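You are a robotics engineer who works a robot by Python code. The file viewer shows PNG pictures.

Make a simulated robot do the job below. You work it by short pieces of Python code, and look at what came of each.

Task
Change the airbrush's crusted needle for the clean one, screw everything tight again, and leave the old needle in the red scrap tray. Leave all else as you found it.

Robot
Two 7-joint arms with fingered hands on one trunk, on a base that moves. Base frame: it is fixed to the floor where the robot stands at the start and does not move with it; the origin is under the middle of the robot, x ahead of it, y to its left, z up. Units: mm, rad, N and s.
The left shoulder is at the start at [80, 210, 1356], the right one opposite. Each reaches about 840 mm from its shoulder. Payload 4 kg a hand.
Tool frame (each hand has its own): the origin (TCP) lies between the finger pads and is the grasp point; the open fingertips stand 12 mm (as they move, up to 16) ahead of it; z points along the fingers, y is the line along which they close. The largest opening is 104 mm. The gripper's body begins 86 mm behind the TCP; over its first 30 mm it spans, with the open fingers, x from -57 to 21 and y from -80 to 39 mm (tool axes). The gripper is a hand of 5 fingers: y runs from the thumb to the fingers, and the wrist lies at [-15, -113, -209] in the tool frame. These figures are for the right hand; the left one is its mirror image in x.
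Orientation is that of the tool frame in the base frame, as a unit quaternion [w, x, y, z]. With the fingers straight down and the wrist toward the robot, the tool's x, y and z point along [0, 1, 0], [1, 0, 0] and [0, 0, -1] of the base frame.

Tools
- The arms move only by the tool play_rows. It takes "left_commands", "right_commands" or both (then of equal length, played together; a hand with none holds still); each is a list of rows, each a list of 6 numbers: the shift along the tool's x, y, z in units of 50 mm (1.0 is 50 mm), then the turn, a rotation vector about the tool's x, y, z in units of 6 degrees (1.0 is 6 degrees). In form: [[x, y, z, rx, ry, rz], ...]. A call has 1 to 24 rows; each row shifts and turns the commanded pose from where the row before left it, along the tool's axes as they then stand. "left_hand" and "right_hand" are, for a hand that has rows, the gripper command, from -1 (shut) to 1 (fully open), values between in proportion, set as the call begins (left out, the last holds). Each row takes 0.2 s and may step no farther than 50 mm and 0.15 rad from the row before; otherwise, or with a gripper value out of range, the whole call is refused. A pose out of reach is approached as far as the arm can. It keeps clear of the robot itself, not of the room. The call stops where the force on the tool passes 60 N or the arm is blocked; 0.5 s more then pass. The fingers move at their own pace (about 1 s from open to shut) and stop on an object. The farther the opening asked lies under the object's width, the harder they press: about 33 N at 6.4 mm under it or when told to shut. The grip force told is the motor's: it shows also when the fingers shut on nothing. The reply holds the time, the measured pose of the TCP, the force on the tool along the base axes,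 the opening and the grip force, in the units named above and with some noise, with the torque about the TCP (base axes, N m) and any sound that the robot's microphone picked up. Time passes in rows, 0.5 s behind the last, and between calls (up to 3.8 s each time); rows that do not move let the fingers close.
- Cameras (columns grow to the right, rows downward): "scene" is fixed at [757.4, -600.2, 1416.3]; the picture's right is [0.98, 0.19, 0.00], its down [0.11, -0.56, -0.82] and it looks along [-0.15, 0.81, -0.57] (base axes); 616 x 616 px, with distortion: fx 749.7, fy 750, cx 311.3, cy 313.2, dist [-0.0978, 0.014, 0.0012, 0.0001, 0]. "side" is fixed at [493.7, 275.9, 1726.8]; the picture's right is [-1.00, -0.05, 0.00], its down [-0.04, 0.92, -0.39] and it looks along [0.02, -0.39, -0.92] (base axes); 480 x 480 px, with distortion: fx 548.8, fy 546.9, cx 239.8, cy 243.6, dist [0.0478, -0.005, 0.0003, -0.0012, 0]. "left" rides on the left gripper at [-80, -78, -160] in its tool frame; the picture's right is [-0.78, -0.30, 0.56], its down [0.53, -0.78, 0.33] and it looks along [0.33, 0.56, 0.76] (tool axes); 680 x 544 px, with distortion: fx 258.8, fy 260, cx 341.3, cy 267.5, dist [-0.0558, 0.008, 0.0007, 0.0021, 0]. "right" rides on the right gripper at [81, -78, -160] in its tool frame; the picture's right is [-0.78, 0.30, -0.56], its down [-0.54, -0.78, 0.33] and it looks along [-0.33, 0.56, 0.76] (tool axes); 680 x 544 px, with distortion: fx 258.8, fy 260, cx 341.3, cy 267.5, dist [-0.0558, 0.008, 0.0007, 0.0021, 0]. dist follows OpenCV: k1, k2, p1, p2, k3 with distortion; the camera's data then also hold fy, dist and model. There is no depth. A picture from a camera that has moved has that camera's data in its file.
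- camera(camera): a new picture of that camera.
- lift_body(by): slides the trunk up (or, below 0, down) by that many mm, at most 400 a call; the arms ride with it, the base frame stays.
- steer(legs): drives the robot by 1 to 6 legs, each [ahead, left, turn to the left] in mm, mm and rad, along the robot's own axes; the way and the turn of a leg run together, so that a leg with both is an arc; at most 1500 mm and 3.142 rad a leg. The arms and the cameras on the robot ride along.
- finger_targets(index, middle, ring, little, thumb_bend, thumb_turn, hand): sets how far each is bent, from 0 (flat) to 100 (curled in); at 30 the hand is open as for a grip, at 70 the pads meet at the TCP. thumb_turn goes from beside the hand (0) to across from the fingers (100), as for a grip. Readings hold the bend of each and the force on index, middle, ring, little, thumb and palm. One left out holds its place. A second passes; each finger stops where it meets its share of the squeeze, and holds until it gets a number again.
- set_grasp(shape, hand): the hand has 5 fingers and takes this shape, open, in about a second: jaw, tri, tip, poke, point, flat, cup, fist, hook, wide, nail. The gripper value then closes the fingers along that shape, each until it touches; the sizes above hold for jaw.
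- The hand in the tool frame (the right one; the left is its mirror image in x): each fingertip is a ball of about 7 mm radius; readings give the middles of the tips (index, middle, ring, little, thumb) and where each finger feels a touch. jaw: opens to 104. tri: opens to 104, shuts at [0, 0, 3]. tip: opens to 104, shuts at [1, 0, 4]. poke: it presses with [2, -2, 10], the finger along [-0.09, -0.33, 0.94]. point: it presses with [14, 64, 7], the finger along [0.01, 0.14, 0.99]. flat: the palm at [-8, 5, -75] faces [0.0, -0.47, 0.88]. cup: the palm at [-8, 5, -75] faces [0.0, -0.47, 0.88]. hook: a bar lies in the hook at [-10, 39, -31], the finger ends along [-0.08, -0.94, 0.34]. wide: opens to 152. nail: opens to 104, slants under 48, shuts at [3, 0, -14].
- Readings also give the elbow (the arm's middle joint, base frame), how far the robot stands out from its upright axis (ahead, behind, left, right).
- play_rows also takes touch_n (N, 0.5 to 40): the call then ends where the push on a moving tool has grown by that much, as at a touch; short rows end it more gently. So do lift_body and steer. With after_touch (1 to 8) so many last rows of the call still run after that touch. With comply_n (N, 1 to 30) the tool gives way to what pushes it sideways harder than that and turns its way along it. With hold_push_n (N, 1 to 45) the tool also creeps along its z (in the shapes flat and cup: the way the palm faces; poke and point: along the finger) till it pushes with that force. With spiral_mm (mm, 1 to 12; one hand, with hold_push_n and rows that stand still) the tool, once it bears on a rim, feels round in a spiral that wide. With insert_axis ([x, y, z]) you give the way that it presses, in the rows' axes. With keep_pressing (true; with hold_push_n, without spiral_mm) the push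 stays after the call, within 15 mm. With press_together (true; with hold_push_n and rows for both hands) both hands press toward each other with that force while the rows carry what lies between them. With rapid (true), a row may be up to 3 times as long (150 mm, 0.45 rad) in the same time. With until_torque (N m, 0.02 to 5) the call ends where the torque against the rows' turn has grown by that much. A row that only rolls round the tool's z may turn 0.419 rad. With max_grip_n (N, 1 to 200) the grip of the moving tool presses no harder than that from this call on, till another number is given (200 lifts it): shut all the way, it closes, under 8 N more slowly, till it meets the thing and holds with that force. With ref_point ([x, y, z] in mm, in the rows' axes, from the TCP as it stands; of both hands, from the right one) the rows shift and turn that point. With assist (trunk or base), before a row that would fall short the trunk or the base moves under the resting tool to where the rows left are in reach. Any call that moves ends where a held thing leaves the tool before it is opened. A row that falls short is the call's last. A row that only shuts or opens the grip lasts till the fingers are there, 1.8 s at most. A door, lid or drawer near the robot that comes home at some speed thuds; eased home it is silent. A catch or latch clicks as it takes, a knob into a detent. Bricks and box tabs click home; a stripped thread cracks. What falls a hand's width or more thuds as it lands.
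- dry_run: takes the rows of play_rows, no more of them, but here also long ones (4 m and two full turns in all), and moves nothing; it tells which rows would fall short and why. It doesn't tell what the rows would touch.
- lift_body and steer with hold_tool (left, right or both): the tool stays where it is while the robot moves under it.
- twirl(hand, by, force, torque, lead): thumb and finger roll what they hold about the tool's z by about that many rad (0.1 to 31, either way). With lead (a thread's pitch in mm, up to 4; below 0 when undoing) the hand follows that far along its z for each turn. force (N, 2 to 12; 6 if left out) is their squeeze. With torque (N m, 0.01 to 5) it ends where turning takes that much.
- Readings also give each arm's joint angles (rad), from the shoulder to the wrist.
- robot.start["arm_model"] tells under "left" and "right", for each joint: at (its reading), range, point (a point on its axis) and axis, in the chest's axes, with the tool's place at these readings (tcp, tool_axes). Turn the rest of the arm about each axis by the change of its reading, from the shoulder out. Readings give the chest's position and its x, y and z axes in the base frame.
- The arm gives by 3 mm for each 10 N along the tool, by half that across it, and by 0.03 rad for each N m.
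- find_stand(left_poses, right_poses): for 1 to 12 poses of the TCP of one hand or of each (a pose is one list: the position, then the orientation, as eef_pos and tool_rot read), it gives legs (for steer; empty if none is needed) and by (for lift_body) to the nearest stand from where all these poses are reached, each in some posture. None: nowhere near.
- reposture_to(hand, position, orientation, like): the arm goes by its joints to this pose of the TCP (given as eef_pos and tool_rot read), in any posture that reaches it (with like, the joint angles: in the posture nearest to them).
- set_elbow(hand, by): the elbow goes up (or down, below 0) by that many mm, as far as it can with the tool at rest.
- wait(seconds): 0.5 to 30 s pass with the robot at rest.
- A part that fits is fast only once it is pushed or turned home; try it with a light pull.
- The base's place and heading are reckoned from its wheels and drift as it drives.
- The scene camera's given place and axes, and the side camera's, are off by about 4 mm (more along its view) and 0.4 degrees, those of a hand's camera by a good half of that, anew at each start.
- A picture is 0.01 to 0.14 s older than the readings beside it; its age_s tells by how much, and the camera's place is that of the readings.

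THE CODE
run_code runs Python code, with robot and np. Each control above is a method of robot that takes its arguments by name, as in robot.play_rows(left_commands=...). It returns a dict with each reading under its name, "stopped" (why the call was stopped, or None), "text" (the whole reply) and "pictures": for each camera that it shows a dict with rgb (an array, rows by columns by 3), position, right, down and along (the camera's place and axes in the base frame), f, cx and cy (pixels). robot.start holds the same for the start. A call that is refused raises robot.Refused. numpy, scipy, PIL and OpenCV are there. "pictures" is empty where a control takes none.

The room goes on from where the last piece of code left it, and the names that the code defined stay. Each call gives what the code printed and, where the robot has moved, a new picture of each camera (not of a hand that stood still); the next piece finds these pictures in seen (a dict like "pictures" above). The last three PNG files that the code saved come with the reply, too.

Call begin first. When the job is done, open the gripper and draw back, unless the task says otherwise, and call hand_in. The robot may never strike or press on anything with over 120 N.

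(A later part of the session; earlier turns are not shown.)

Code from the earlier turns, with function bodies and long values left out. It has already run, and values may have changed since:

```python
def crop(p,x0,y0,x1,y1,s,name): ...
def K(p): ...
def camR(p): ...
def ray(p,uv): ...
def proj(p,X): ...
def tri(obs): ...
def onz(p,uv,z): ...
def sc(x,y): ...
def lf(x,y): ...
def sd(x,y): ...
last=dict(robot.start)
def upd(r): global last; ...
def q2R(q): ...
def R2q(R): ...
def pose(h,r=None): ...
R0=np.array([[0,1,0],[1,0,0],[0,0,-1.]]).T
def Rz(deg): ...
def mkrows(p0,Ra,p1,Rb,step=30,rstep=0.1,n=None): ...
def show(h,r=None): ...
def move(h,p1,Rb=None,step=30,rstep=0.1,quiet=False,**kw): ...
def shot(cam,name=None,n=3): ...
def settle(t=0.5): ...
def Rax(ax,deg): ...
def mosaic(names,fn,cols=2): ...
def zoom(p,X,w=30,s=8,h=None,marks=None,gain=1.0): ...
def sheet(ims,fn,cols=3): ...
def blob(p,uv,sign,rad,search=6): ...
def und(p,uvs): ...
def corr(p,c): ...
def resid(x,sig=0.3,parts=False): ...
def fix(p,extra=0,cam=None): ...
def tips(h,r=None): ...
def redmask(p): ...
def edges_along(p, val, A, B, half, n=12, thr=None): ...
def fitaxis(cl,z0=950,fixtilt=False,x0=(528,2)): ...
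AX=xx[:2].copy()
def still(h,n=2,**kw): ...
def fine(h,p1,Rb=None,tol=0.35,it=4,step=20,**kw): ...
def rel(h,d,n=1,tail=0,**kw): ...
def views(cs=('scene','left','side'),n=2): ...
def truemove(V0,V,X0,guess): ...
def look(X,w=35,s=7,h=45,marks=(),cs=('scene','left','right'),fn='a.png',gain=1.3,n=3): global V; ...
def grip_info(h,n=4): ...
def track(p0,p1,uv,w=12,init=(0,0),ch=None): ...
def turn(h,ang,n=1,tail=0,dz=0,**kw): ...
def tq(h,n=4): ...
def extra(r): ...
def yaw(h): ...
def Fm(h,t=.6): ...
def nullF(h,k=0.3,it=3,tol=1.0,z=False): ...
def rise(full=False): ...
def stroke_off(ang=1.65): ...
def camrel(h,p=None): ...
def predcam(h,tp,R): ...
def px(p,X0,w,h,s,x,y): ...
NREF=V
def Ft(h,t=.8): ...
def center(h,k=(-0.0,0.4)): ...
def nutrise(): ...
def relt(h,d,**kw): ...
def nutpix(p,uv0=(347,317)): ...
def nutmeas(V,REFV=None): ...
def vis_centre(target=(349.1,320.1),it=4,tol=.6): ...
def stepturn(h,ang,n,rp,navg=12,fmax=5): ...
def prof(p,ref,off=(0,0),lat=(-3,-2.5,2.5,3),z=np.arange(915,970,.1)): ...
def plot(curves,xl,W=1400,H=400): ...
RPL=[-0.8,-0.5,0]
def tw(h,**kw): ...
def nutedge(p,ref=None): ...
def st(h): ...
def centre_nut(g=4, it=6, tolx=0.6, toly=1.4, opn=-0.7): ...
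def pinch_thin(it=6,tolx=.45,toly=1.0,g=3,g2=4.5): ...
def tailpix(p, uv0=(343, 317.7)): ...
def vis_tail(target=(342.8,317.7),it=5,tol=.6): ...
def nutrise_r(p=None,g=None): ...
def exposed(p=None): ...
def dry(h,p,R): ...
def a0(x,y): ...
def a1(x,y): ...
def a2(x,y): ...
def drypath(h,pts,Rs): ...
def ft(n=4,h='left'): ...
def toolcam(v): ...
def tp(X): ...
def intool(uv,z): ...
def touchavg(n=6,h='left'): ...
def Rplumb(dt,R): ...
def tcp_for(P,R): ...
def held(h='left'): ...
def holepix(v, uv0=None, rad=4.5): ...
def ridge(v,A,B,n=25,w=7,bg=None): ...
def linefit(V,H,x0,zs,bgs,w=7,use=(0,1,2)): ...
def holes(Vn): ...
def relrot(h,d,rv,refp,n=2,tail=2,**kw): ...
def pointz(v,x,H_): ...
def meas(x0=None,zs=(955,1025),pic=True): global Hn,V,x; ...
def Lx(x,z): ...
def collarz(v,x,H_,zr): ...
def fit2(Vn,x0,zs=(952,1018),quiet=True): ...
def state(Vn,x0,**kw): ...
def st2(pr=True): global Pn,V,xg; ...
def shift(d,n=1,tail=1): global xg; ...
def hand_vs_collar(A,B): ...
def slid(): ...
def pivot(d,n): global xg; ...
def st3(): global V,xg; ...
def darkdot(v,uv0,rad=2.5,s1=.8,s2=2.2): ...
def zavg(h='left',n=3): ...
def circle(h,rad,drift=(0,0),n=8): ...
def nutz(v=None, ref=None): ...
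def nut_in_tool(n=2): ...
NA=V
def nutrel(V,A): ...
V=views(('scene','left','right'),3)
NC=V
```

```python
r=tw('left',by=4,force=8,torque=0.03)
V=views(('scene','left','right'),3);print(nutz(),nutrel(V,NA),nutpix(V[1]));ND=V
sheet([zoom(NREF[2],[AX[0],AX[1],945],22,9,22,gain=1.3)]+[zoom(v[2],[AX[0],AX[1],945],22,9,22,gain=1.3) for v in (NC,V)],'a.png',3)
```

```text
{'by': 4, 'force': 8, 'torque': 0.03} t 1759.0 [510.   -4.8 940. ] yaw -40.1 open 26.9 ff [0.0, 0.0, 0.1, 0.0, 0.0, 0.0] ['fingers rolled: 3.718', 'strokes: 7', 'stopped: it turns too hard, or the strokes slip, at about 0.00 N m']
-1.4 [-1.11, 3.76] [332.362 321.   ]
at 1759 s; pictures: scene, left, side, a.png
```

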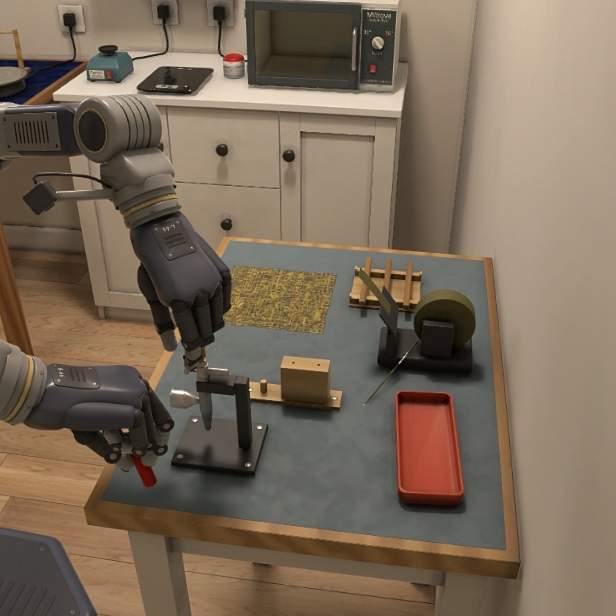

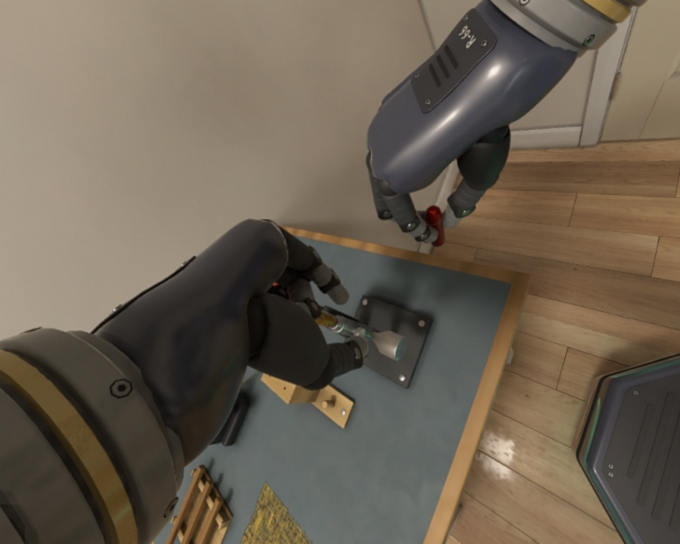

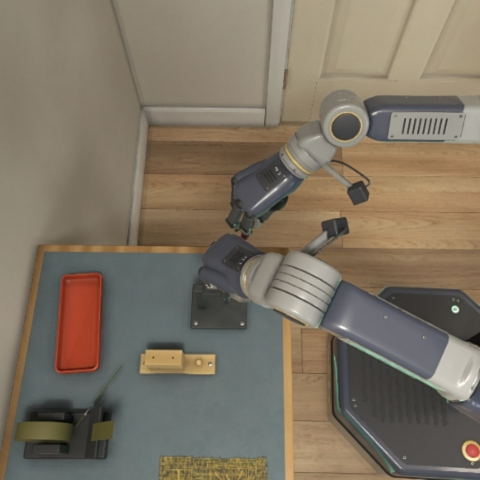

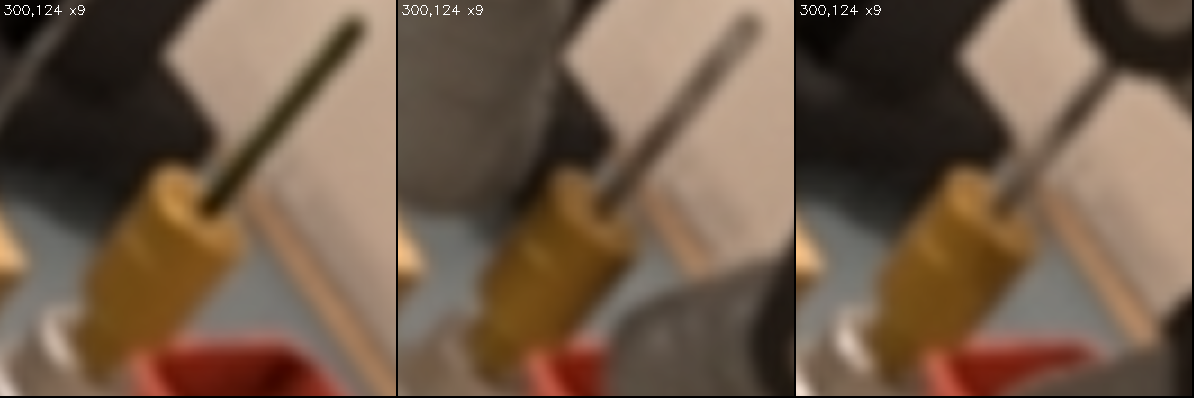

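```python
print(last['text'][:1500])
p,R=pose('left');print('tail top in tool',R.T@(np.array([529.5,2.8,965.3])-p),'nut',R.T@(np.array([529.5,2.8,938])-p))
print(Fm('left',1))
V=look([AX[0]-5,AX[1],945],40,5,45,gain=1.4)
```

```text
time: 1759.0
left_eef_pos: [510.0, -4.8, 940.0]
left_tool_rot: [0.004, 0.907, 0.422, 0.0]
left_contact_force: [0.2, -0.1, -0.2]
left_torque: [-0.04, -0.02, 0.04]
left_opening: 26.9
left_grasp_force: 0.1
left_shape: tip
left_bend: [59.0, 93.0, 95.0, 96.0, 60.0, 100.0]
left_finger forces: [0.0, 0.0, 0.1, 0.0, 0.0, 0.0]
left_fingertips: [[0.1, 20.4, 3.5], [9.2, -4.4, -47.0], [25.2, -6.8, -56.0], [36.0, -8.5, -61.4], [-0.2, -20.8, 2.7]]
left_joint angles: [-0.236, 0.351, -0.154, 1.435, 0.258, -1.159, -0.328]
left_elbow: [162.8, 191.8, 1065.7]
right_eef_pos: [497.3, -112.4, 891.2]
right_tool_rot: [0.075, 0.464, 0.877, 0.095]
right_contact_force: [-0.4, 0.5, -0.2]
right_torque: [0.0, 0.05, 0.01]
right_opening: 4.2
right_grasp_force: 4.8
right_shape: tri
right_bend: [69.0, 69.0, 100.0, 100.0, 67.0, 100.0]
right_finger forces: [3.6, 3.8, 0.0, 0.0, 4.9, 0.0]
right_fingertips: [[9.2, 6.8, 4.2], [-8.5, 8.3, 3.7], [-25.8, -5.4, -63.7], [-37.0, -5.2, -67.9], [0.3, -12.1, 3.4]]
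right_touch: [[6.1, 3.6, 3.9], [-4.3, 5.5, 4.2], -, -, [-0.3, -6.0, 2.9]]
right_joint angles: [0.169, 0.019, -0.183, 1.531, 0.579, -0.826, -0.836]
right_elbow: [63.8, -208.6, 1058.1]
trunk travel left (down, up): [-731.0, 109.0]
robot x, y, heading: [0.2, -0.9, 0.002]
stands out: [567.0, 270.0, 287.0, 285.0]
chest position: [2.6, -0.7, 1356.2]
chest axes: [[1.0, 0.0, -0.002], [0.0, 1.0, 0.0004], [0.002, -0.0004, 1.0]]
fingers rolled: 3.718
strokes: 7
stopped: it turns too hard, or the strokes slip, at about 0.00 N m
tail top in tool [ 18.288  10.205 -25.289] nut [18.38  10.007  2.011]
[ 0.21  0.15 -0.09]
at 1760 s; pictures: scene, side, a.png
```

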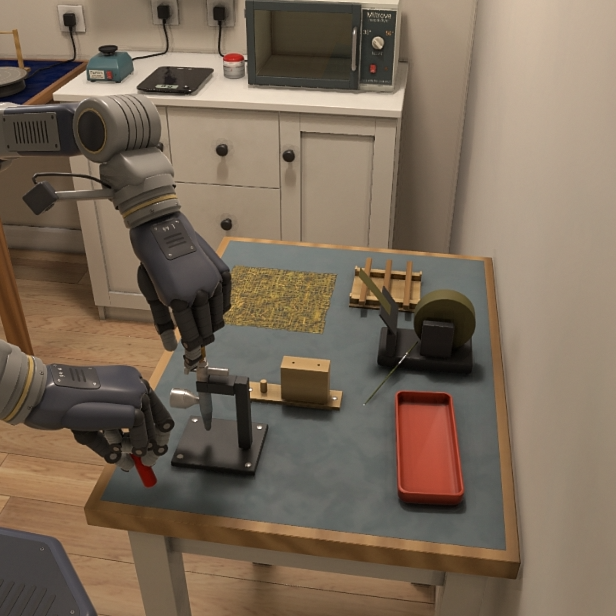

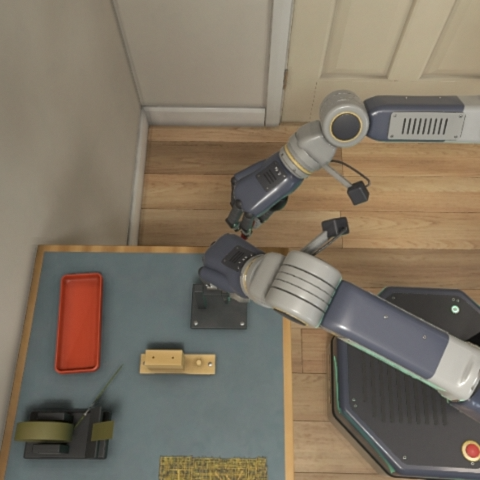

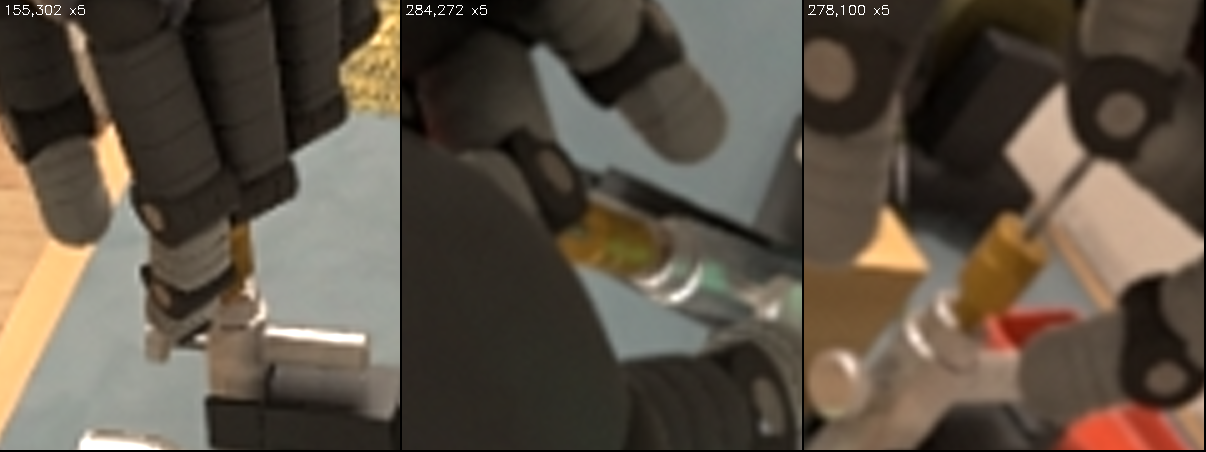

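```python
r=rel('left',[0,0,50],10,1,touch_n=2.5);show('left')
print(NREF[1]['poseL'][0])
move('left',[535,100,1000],Rz(-30)@R0,step=20,rstep=.08)
move('left',NREF[1]['poseL'][0],NREF[1]['poseL'][1],step=15,rstep=.08);settle(.5)
V=views(('scene','left','right'),4);NE=V
nutmeas(V)
sheet([zoom(v,[AX[0],AX[1],945],20,9,24,gain=1.3) for v in NREF+V],'a.png',3)
```

```text
left t 1762.4 pos [510.9  -6.6 990.5] rot [ -0.17  -0.17 -40.31] F [-0.2, 0.5, 0.1] open 26.9 grip 0.0 stopped None
[539.4 188.3 959.1]
left t 1764.2 pos [534.7  99.7 999.4] rot [ -0.33   0.16 -30.25] F [0.2, 0.3, 0.2] open 26.9 grip 0.1 stopped None
left t 1766.6 pos [539.4 189.5 959.7] rot [-29.3   -5.6  -19.51] F [0.9, 0.0, 0.8] open 26.9 grip 0.1 stopped None
scene nut [-0.017 -0.144] tail [ 0.318 -1.724] body [-0.001  0.004] nut rise mm 0.2 tail rise 2.22
left nut [ 1.96  -1.222] tail [0.415 2.288] body [ 1.977 -1.383] nut rise mm -0.18 tail rise -4.58
right nut [0.146 0.51 ] tail [-0.143  0.649] body [0.477 0.949] nut rise mm 0.11 tail rise -0.12
at 1767 s; pictures: scene, left, side, a.png
```

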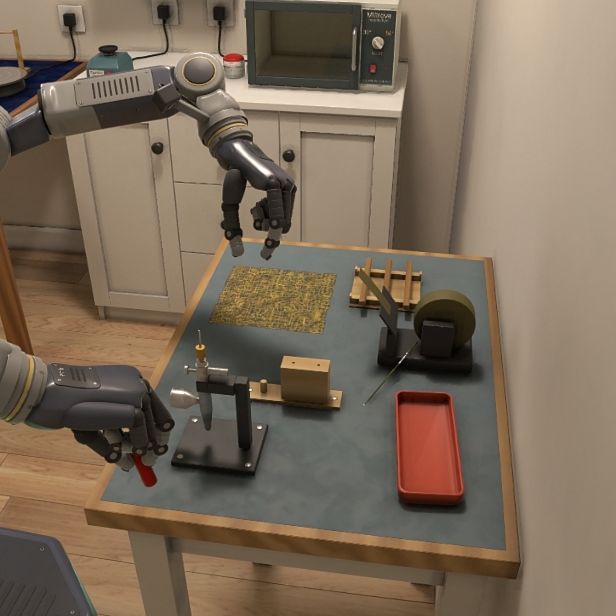

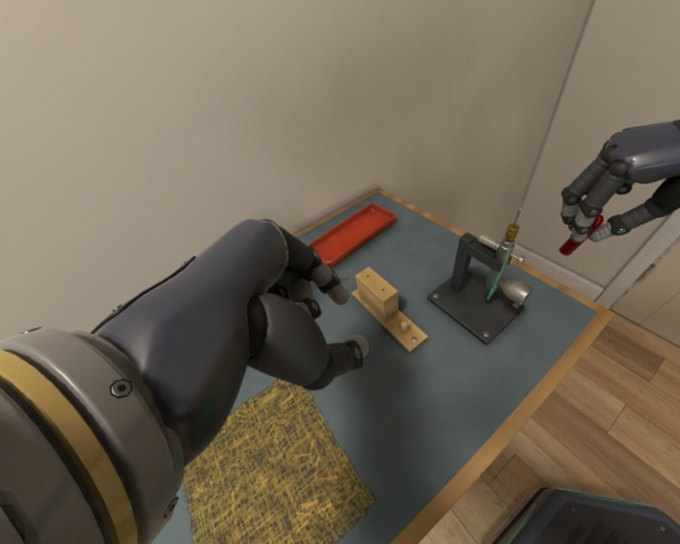

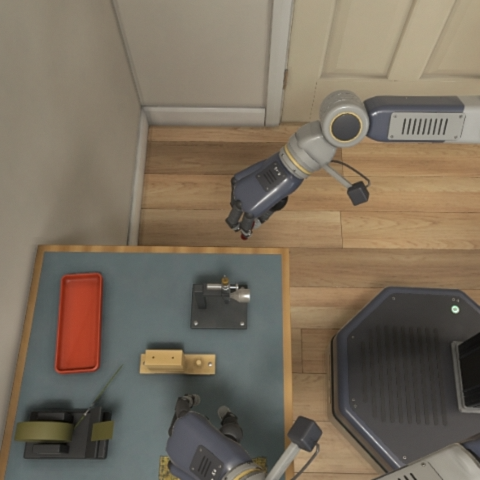

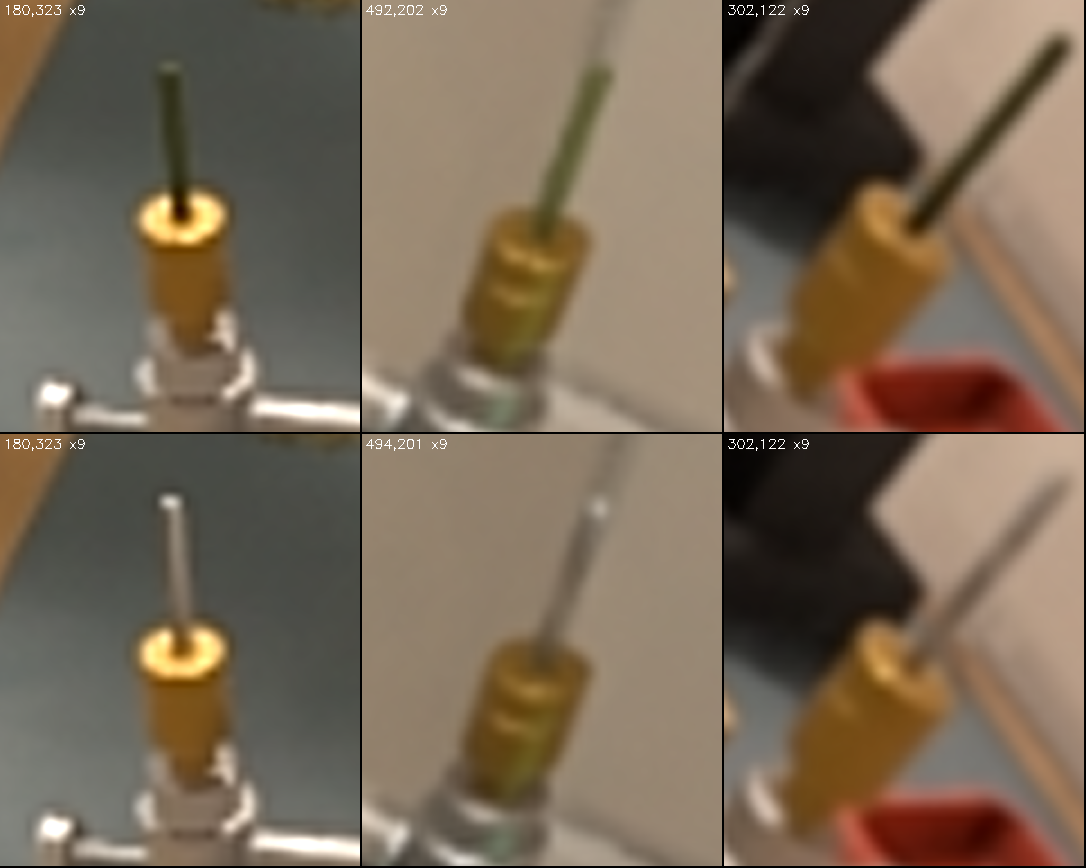

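```python
RT_=Rz(-30)@R0
move('left',[535,100,1000],RT_,step=15,rstep=.08)
still('left',4,left_hand=-0.62,max_grip_n=4)
move('left',[529.5,3,990],RT_,step=15);settle(.3)
move('left',[529.5,3,968],RT_,step=6,touch_n=2.5);settle(.3)
V=views(('left','right'),2);print(pose('left')[0],intool((0,0),0) if 0 else '')
sheet([zoom(V[0],(355,322),26,8,24,gain=1.6,marks=[tp([-.8,0,pose('left')[0][2]-965.3]),tp([-.8,0,pose('left')[0][2]-944])]),zoom(V[1],[AX[0],AX[1],955],26,8,24,gain=1.3)],'a.png',2)
```

```text
left t 1769.5 pos [ 535.    98.8 1000.8] rot [  0.25  -0.08 -30.1 ] F [0.2, 0.7, 0.3] open 26.9 grip 0.0 stopped None
left t 1773.1 pos [527.1   2.8 988.4] rot [ -0.25   0.08 -30.15] F [0.7, -0.1, 0.3] open 19.8 grip 0.0 stopped None
Traceback (most recent call last):
  File "code145", line 4, in <module>
    move('left',[529.5,3,990],RT_,step=15);settle(.3)
                                           ~~~~~~^^^^
  File "code4", line 10, in settle
    def settle(t=0.5): return upd(robot.wait(seconds=t))
                                  ~~~~~~~~~~^^^^^^^^^^^
Refused: 0.3 is not a number from 0.5 to 30
at 1773 s; pictures: scene, left, side
```

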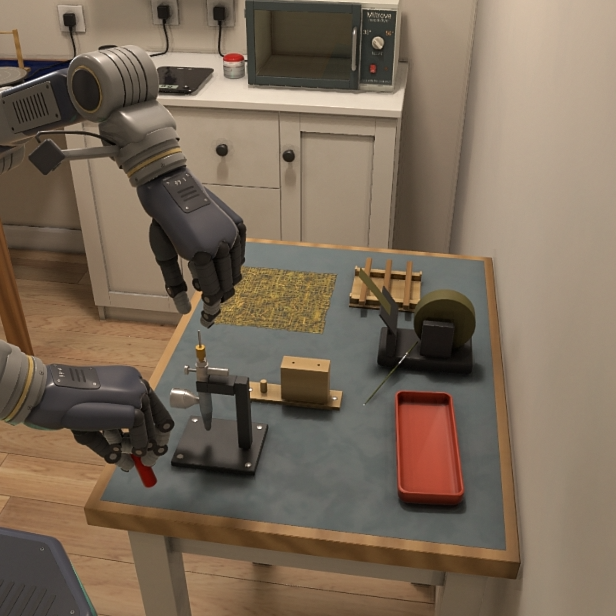

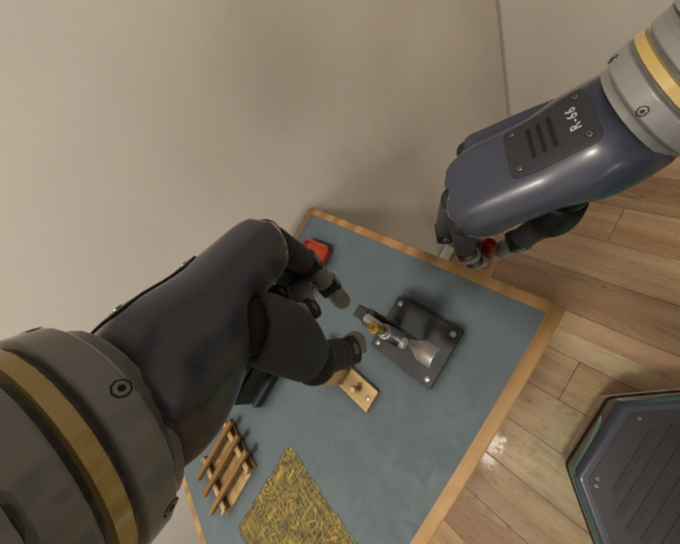

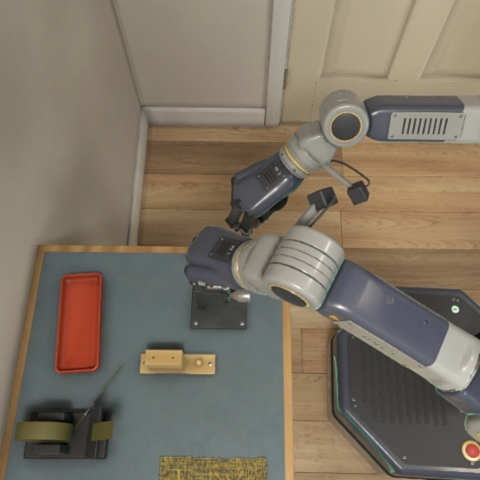

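```python
settle(.5)
move('left',[529.5,3,968],RT_,step=6,touch_n=2.5);settle(.5)
v=fix(shot('left',n=2));p=pose('left')[0];u=nutpix(v,tp([-.8,0,p[2]-940]));print(p,u,intool(u,p[2]-940))
r=rel('left',[0,0,941.5-p[2]],8,2,touch_n=2.5);show('left')
vis_centre(target=(349.4,320.3),it=5,tol=.5);print(zavg())
centre_nut(g=4,tolx=.5,toly=1.0)
V=views(('left','right'),2)
sheet([zoom(V[0],(348,321),22,9,22,gain=1.8),zoom(V[1],[AX[0],AX[1],945],22,9,22,gain=1.3)],'a.png',2)
```

```text
left t 1775.0 pos [530.8   5.6 968.8] rot [  0.25   0.41 -29.59] F [-0.7, -0.6, -1.3] open 19.8 grip 0.1 stopped None
[531.    5.6 969.1] [368.398 324.3  ] [-2.9  0.7 29.1]
left t 1777.6 pos [531.3   5.4 942.2] rot [  0.16   0.33 -29.49] F [-0.5, 0.3, -0.6] open 19.8 grip 0.0 stopped None
 vis [351.5  320.19] [-1.68 -0.79] [531.3   5.4 942.2]
 vis [349.69 320.15] [-0.27 -0.01] [530.9   3.7 941.2]
[531.    3.8 941.1]
 pix [349.8  320.08] F [-0.01  0.28  0.32] ff 4.4 4.1 touch ([-0.3, 3.4, 3.5], [-1.1, -5.0, 3.2]) [531.1   3.8 941.1]
at 1783 s; pictures: scene, left, side, a.png
```

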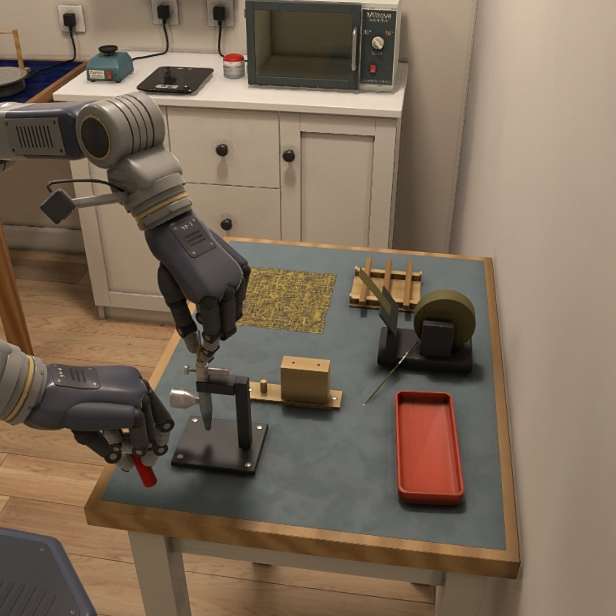

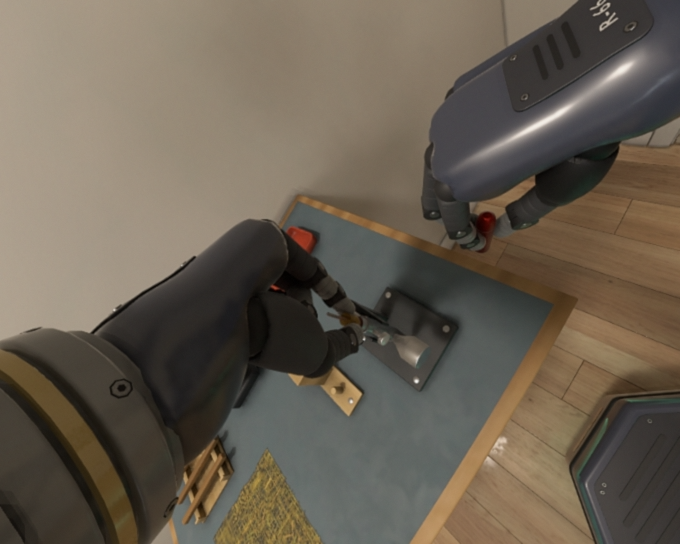

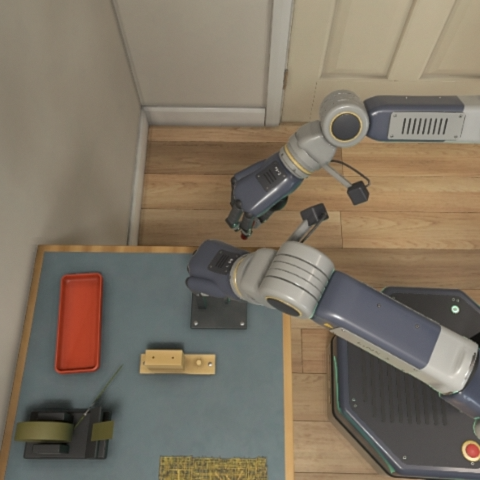

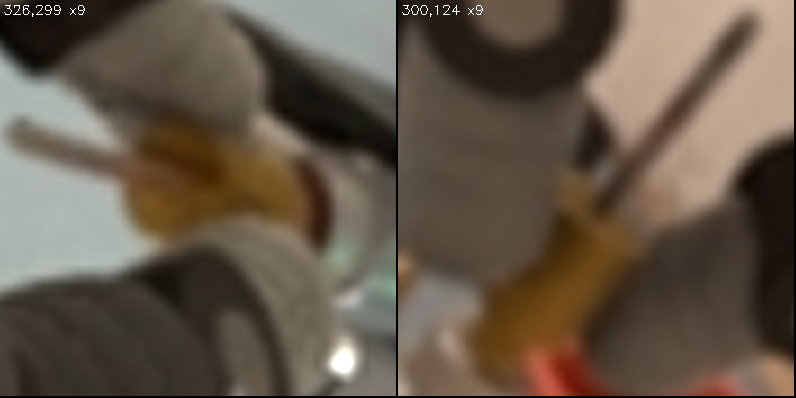

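```python
def tz(h='left',n=20):
    T=[];F_=[];ff=[];tt=[]
    for i in range(n):
        r=still(h,1);T.append(r[h+'_torque'][2]);F_.append(r[h+'_contact_force']);ff.append(r[h+'_finger forces']);tt.append(r[h+'_fingertips'])
    F_=pose(h)[1].T@np.mean(F_,0);ff=np.mean(ff,0);tt=np.mean(tt,0)
    print('yaw',round(yaw(h),1),'Tz',round(np.mean(T),3),'+-',round(np.std(T)/n**.5,3),'F',F_.round(1),'ff',ff[[0,1,4]].round(1),'tips',tt[[0,4]].round(1).tolist(),extra(r));return np.mean(T),F_,ff
T0,_,_=tz(n=30)
still('left',8,left_hand=-1,max_grip_n=10);T,F_,ff=tz()
for i in range(6):
    turn('left',np.radians(5),2,ref_point=RPL);T,F_,ff=tz()
    if np.linalg.norm(F_[:2])>3.5 or ff[4]<3: print('stop');break
    if abs(F_[0])>1.2: relt('left',(np.clip(.15*F_[0],-.5,.5),0,0))
```

```text
yaw -29.5 Tz -0.011 +- 0.004 F [0.3 0.4 0. ] ff [4.4 0.  4. ] tips [[-0.9, 9.0, 3.7], [-0.5, -11.4, 3.3]] []
yaw -29.5 Tz -0.015 +- 0.004 F [-0.2 -0.1 -0.4] ff [5.7 0.  5.7] tips [[-1.1, 8.8, 4.0], [-0.7, -12.0, 2.8]] []
yaw -34.6 Tz -0.019 +- 0.006 F [-0.5  0.6  0.1] ff [8.3 0.1 7.6] tips [[-0.7, 8.6, 4.1], [-0.0, -10.3, 3.1]] []
yaw -39.8 Tz -0.022 +- 0.004 F [-0.5 -0.8  0. ] ff [9.2 0.  9.8] tips [[-1.3, 8.2, 4.5], [-1.0, -10.9, 2.9]] []
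yaw -44.7 Tz 0.012 +- 0.004 F [ 0.7 -0.9 -0.1] ff [8.5 0.  9.5] tips [[-2.0, 8.2, 4.5], [-0.7, -10.8, 3.1]] []
yaw -49.9 Tz 0.012 +- 0.005 F [ 1.1  1.9 -0.2] ff [10.3  0.   8.5] tips [[-2.1, 7.9, 4.9], [-1.2, -10.3, 2.9]] []
yaw -54.7 Tz 0.014 +- 0.005 F [-1.2  1.8 -0. ] ff [9.7 0.  8. ] tips [[-2.2, 7.6, 4.3], [-0.2, -11.2, 3.6]] []
yaw -59.7 Tz 0.024 +- 0.003 F [-2.   0.2  0.1] ff [5.6 0.  5.7] tips [[-1.9, 7.8, 4.3], [-0.8, -12.2, 3.2]] []
at 1848 s; pictures: scene, left, side
```

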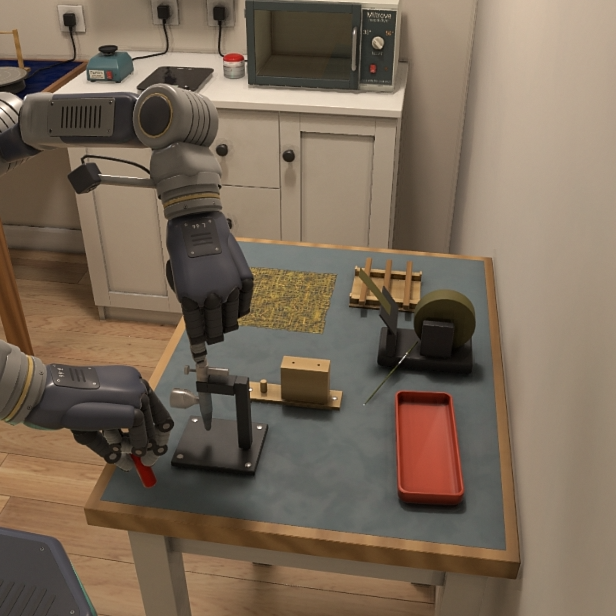

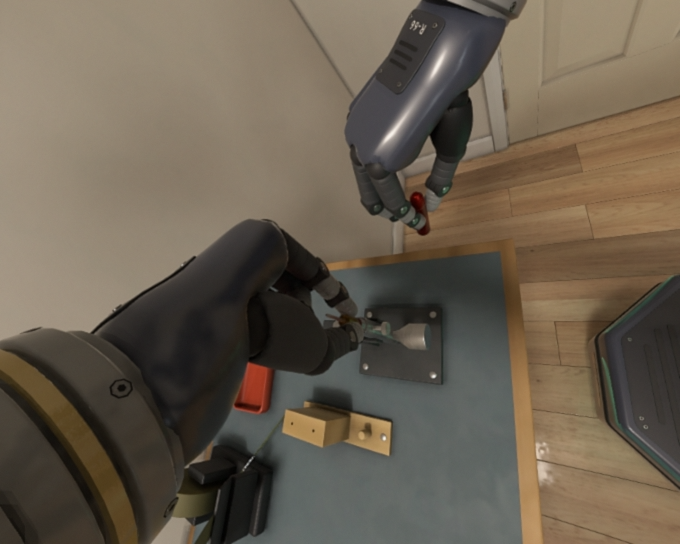

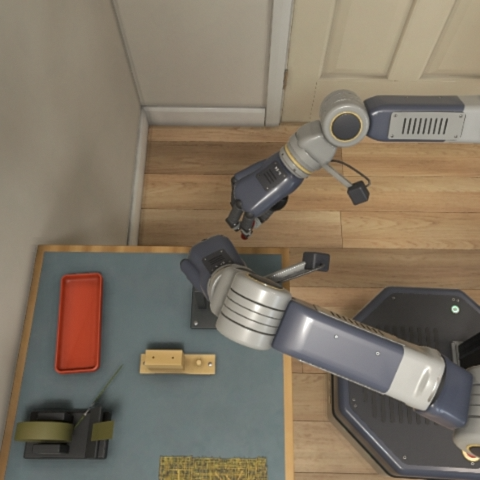

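```python
def regrip_nut(yw=-30):
    still('left',5,left_hand=-0.66,max_grip_n=4)
    turn('left',-np.radians(yw-yaw('left')),5,1,ref_point=RPL)
    vis_centre(target=(349.5,320.3),it=5,tol=.5)
    centre_nut(g=4,tolx=.45,toly=.9)
regrip_nut(-32)
T0,F_,ff=tz(n=20)
for g in (10,16,24):
    still('left',6,left_hand=-1,max_grip_n=g);T,F_,ff=tz(n=8)
    if np.linalg.norm(F_[:2])>4: print('side load');break
print(last['left_touch'])
```

```text
vis [349.35 319.18] [-0.18  0.84] [529.7   3.8 941.3]
 vis [348.97 319.99] [0.33 0.43] [529.5   3.3 941.2]
 vis [349.1  319.94] [0.22 0.41] [529.5   3.3 941.2]
 pix [349.16 319.98] F [-0.46 -0.5  -0.66] ff 3.1 3.6 touch ([0.9, 5.6, 3.9], [-0.7, -5.3, 3.9]) [529.2   3.2 941.4]
 pix [350.43 319.92] F [ 0.66  0.14 -0.25] ff 4.1 4.1 touch ([0.6, 3.6, 3.7], [-1.1, -5.8, 1.7]) [531.    3.1 940. ]
 pix [349.83 320.47] F [-0.29 -2.52 -0.04] ff 3.2 5.8 touch ([-0.5, 2.8, 4.4], [-0.2, -7.4, 4.3]) [531.2   2.6 940.5]
 pix [350.18 321.42] F [-0.31 -0.51 -0.14] ff 4.9 5.4 touch ([0.4, 4.7, 5.2], [-1.5, -6.1, 3.4]) [529.5   2.8 940.4]
yaw -32.3 Tz -0.012 +- 0.004 F [ 0.  -0.4 -0.3] ff [4.3 0.  4.7] tips [[-0.9, 8.6, 4.7], [-1.7, -12.6, 4.1]] []
yaw -32.3 Tz -0.022 +- 0.005 F [-0.2 -0.5 -0.5] ff [5.5 0.  6. ] tips [[-0.9, 8.0, 4.7], [-0.4, -11.8, 3.9]] []
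yaw -32.3 Tz -0.035 +- 0.005 F [-0.7 -0.1 -0.4] ff [7.9 0.  8.2] tips [[-1.1, 7.9, 4.3], [0.2, -10.6, 4.0]] []
yaw -32.5 Tz 0.006 +- 0.009 F [-1.1  1.4  0.5] ff [6.1 0.  7.2] tips [[-2.8, 5.7, 4.0], [-4.6, -5.2, 1.2]] []
Traceback (most recent call last):
  File "code148", line 11, in <module>
    print(last['left_touch'])
          ~~~~^^^^^^^^^^^^^^
KeyError: 'left_touch'
at 1893 s; pictures: scene, left, side
```

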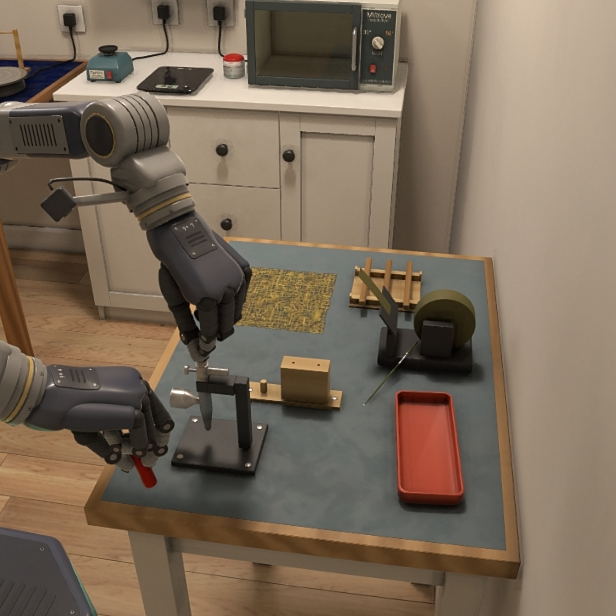

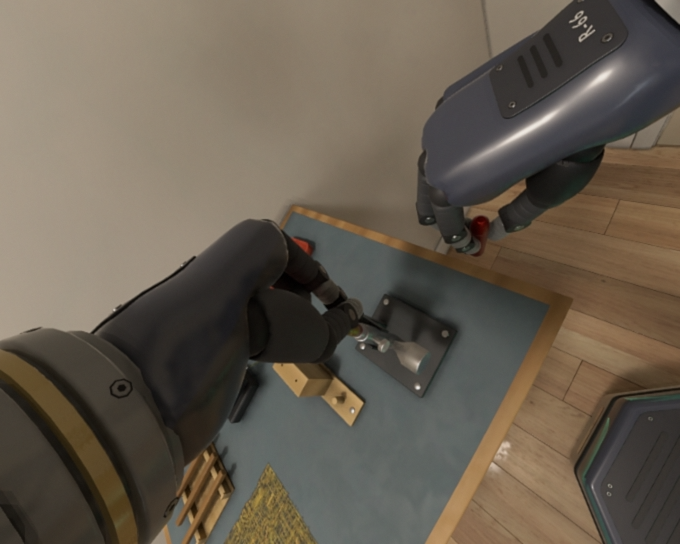

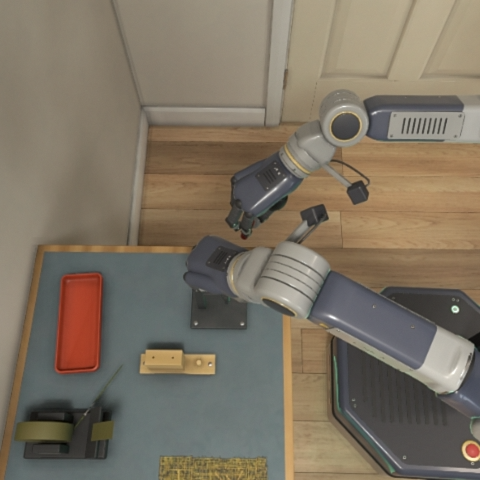

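```python
ft(2);print(Ft('left',.8),pose('left')[0])
V=views(('left','right'),2);Vo=V
relt('left',(-6,0,0),n=3,tail=0,touch_n=5);ft(1)
still('left',6,left_hand=-0.62,max_grip_n=4);ft(1);print(Ft('left',.8),pose('left')[0])
V=views(('left','right'),2)
sheet([im for v in (Vo,V) for im in (zoom(v[0],(348,321),24,7,24,gain=1.8),zoom(v[1],[AX[0],AX[1],945],24,7,24,gain=1.3))],'a.png',4)
```

```text
t 1893.4 tips [[-2.1, 1.7, 3.1], [9.2, -2.0, -58.8], [-8.2, 2.9, -1.7]] bend [71.0, 100.0, 100.0, 100.0, 76.0, 99.0] ff [0.  0.1 0.2] touch None
[-1.891  5.11   1.638] [532.   -1.2 942.6]
t 1895.6 tips [[-2.5, 0.9, 1.9], [9.2, -2.0, -58.8], [-9.0, 3.8, -1.4]] bend [72.0, 100.0, 100.0, 100.0, 76.0, 99.0] ff [0.  0.1 0. ] touch None
t 1897.9 tips [[0.4, 17.1, 3.8], [8.0, -3.5, -47.7], [0.3, -18.0, 3.4]] bend [62.0, 93.0, 95.0, 96.0, 63.0, 100.0] ff [0.  0.  0.1] touch None
[ 0.195 -0.159 -0.05 ] [527.3  -5.1 941.3]
at 1899 s; pictures: scene, left, side, a.png
```

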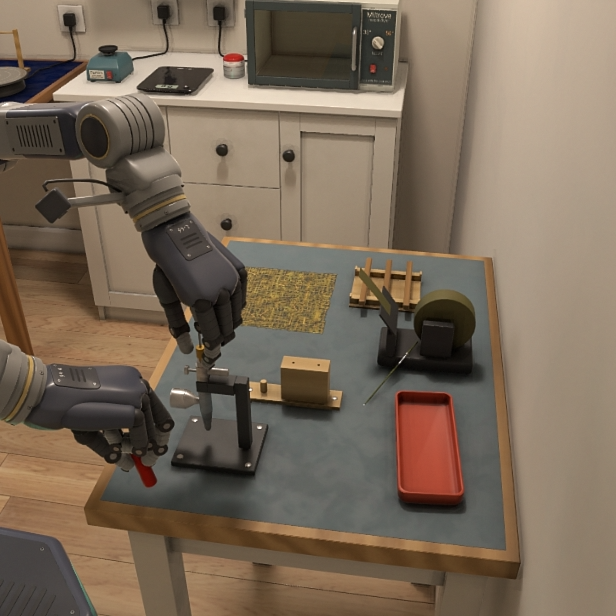

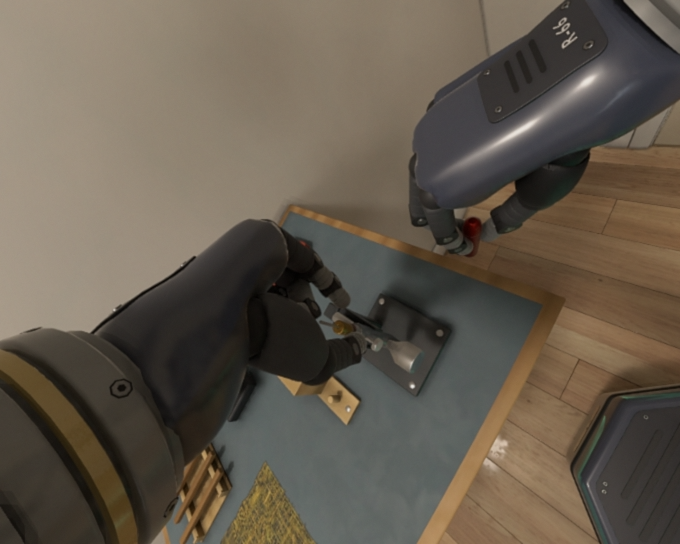

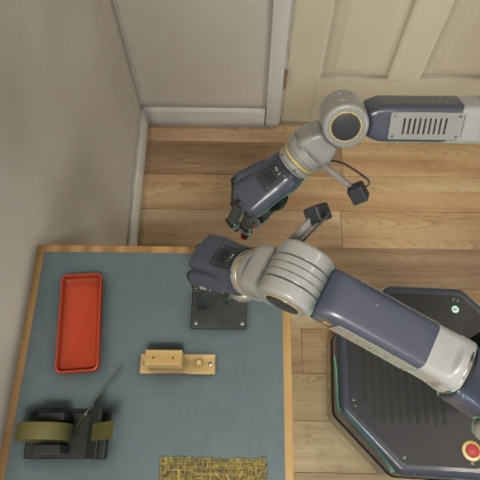

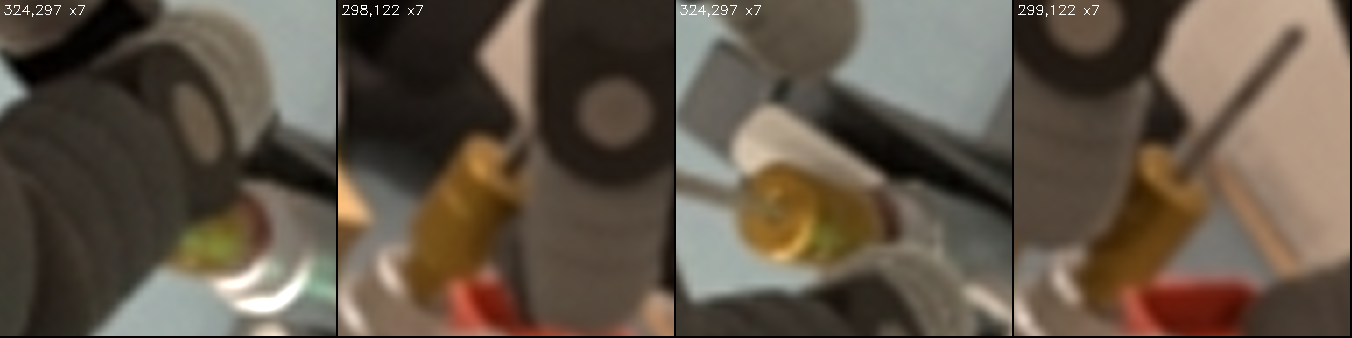

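```python
relt('left',(3,-2,0),n=1)
r=rel('left',[0,0,55],11,1,touch_n=2.5);show('left')
RO=Rax([1,0,0],-30)@Rz(-20)@R0
move('left',[535,120,1005],Rz(-30)@R0,step=20,rstep=.08)
move('left',[590,175,940],RO,step=15,rstep=.08)
RH=Rz(75)@R0
drypath('right',[(520,-130,930),(660,-90,930),(670,-30,900),(670,-30,843)],[pose('right')[1],RH,RH,RH])
```

```text
left t 1901.9 pos [528.1  -0.3 998. ] rot [ -0.25   0.08 -32.36] F [-0.5, 0.7, -0.4] open 19.8 grip 0.1 stopped None
left t 1903.8 pos [ 535.3  120.1 1005.2] rot [ -0.08  -0.41 -30.25] F [-0.3, 0.4, 0.5] open 19.8 grip 0.1 stopped None
left t 1905.6 pos [590.3 176.2 938.9] rot [-29.73  -4.69 -19.27] F [-0.6, 0.0, -0.2] open 19.8 grip 0.0 stopped None
right hand would fall short: row 6, 7, 8, 9, 10, 11, 12 (row 6: joint 4 at its end (1 is at the shoulder); short by 4.0 mm and 0.017 rad; the last pose is in reach with the trunk moved by -150.0 mm; with assist the robot looks for a place from which the rows are in reach)
right fingertips at the last pose, as now bent (base frame): [[664.0, -22.0, 839.0], [681.0, -26.0, 839.0], [694.0, -43.0, 908.0], [705.0, -46.0, 913.0], [667.0, -43.0, 840.0]]
at 1906 s; pictures: scene, left, side
```

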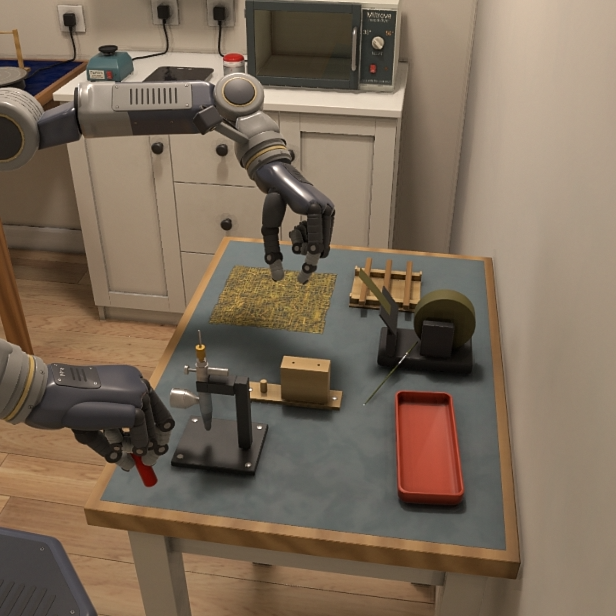

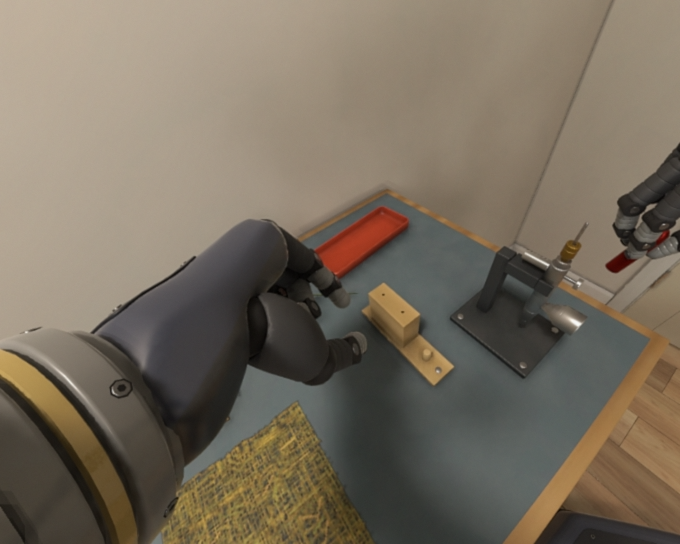

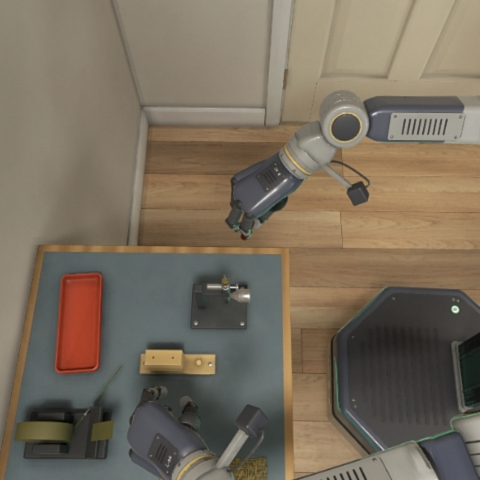

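```python
for P_,y in (((568,105,850),90),((568,105,850),70),((630,-50,843),40),((620,-55,843),60),((530,-72,843),45)):
    print(P_,y);R_=Rz(y)@R0
    p0,Ra=pose('right');rows=mkrows(p0,Ra,np.array([P_[0],P_[1],1020.]),R_,n=6)+mkrows(np.array([P_[0],P_[1],1020.]),R_,np.array(P_,float),R_,n=4)
    print('  ',robot.dry_run(right_commands=rows)['text'].split('\n')[0][:200])
V=views(('scene','left','side'),3)
sheet([zoom(v,[568,105,815],16,12,16,gain=1.2) for v in V],'a.png',3)
V=views(('scene','left','right'),3)
sheet([zoom(v,pose('right')[0]+[0,0,-10],40,5,40,gain=1.4) for v in V],'b.png',3)
```

```text
(568, 105, 850) 90
   right hand would fall short: row 10 (row 10: joint 4 at its end (1 is at the shoulder); short by 32.0 mm and 0.0 rad; the last pose is in reach with the trunk moved by -50.0 mm; with assist the robot 
(568, 105, 850) 70
   every row is in reach
(630, -50, 843) 40
   every row is in reach
(620, -55, 843) 60
   every row is in reach
(530, -72, 843) 45
   every row is in reach
at 1906 s; pictures: scene, side, a.png, b.png
```

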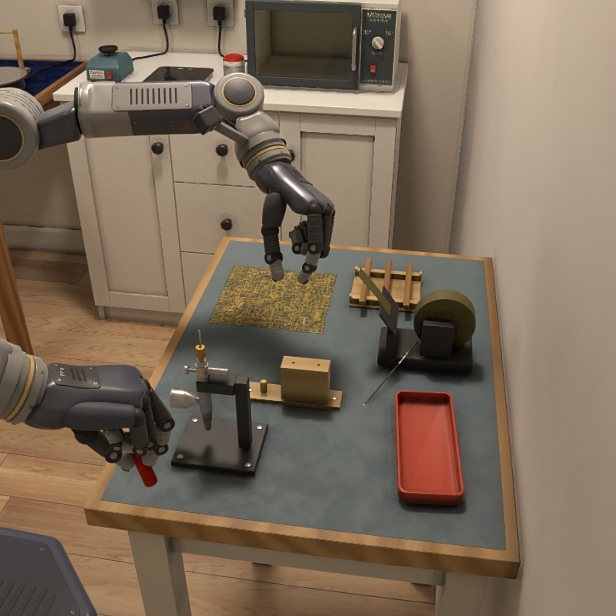

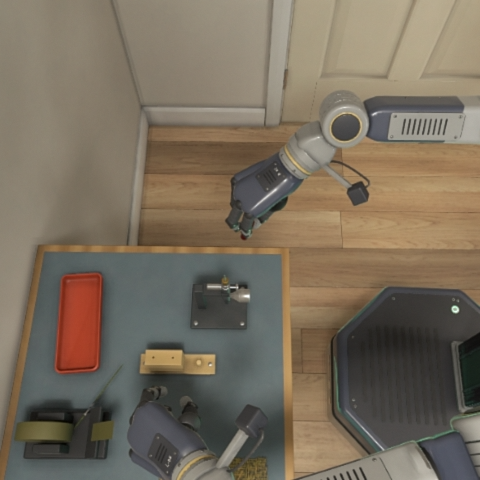

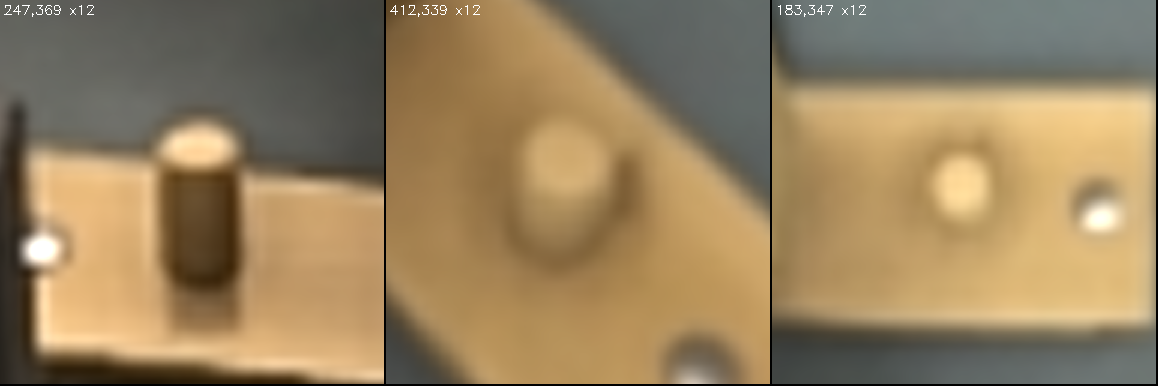

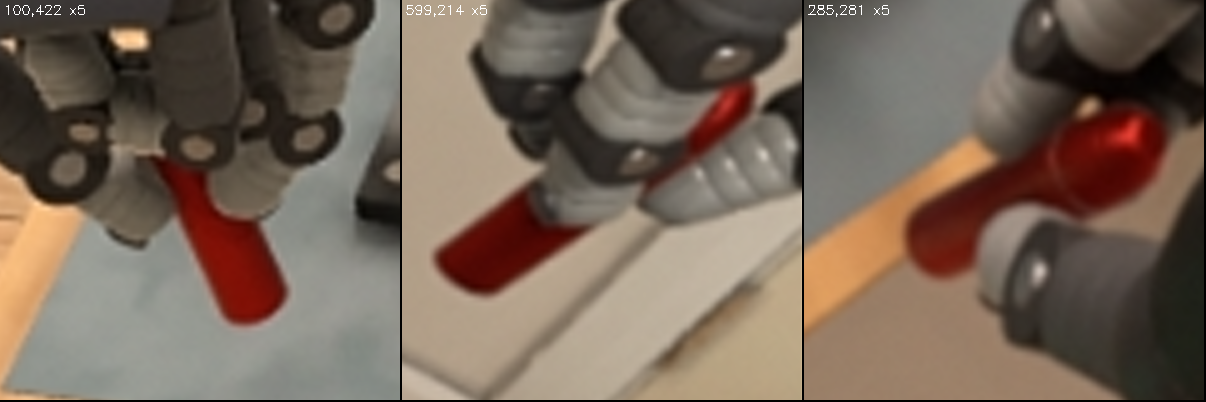

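```python
HV=V
p,R=pose('right')
Bq,e=tri([(V[0],(150.9,482.1)),(V[1],(611.1,267.9))]);print(Bq,e,R.T@(Bq-p))
Bq,e=tri([(V[0],(150.9,482.1)),(V[1],(611.1,267.9)),(V[2],(311.7,329.1))]);print(Bq,e,R.T@(Bq-p))
print(last['right_touch'],last['right_fingertips'])
```

```text
[ 505.3 -110.3  852.6] [0.9, 0.9] [-2.459 -1.453 39.522]
[ 505.4 -111.1  852.6] [1.0, 1.1, 0.8] [-3.178 -1.814 39.467]
[[6.0, 4.0, 3.8], [-4.9, 4.5, 3.9], None, None, [-0.5, -5.6, 3.6]] [[9.2, 6.8, 4.2], [-8.5, 8.3, 3.7], [-25.8, -5.4, -63.7], [-37.0, -5.2, -67.9], [0.3, -12.1, 3.4]]
at 1906 s; pictures: none, as the robot has not moved
```

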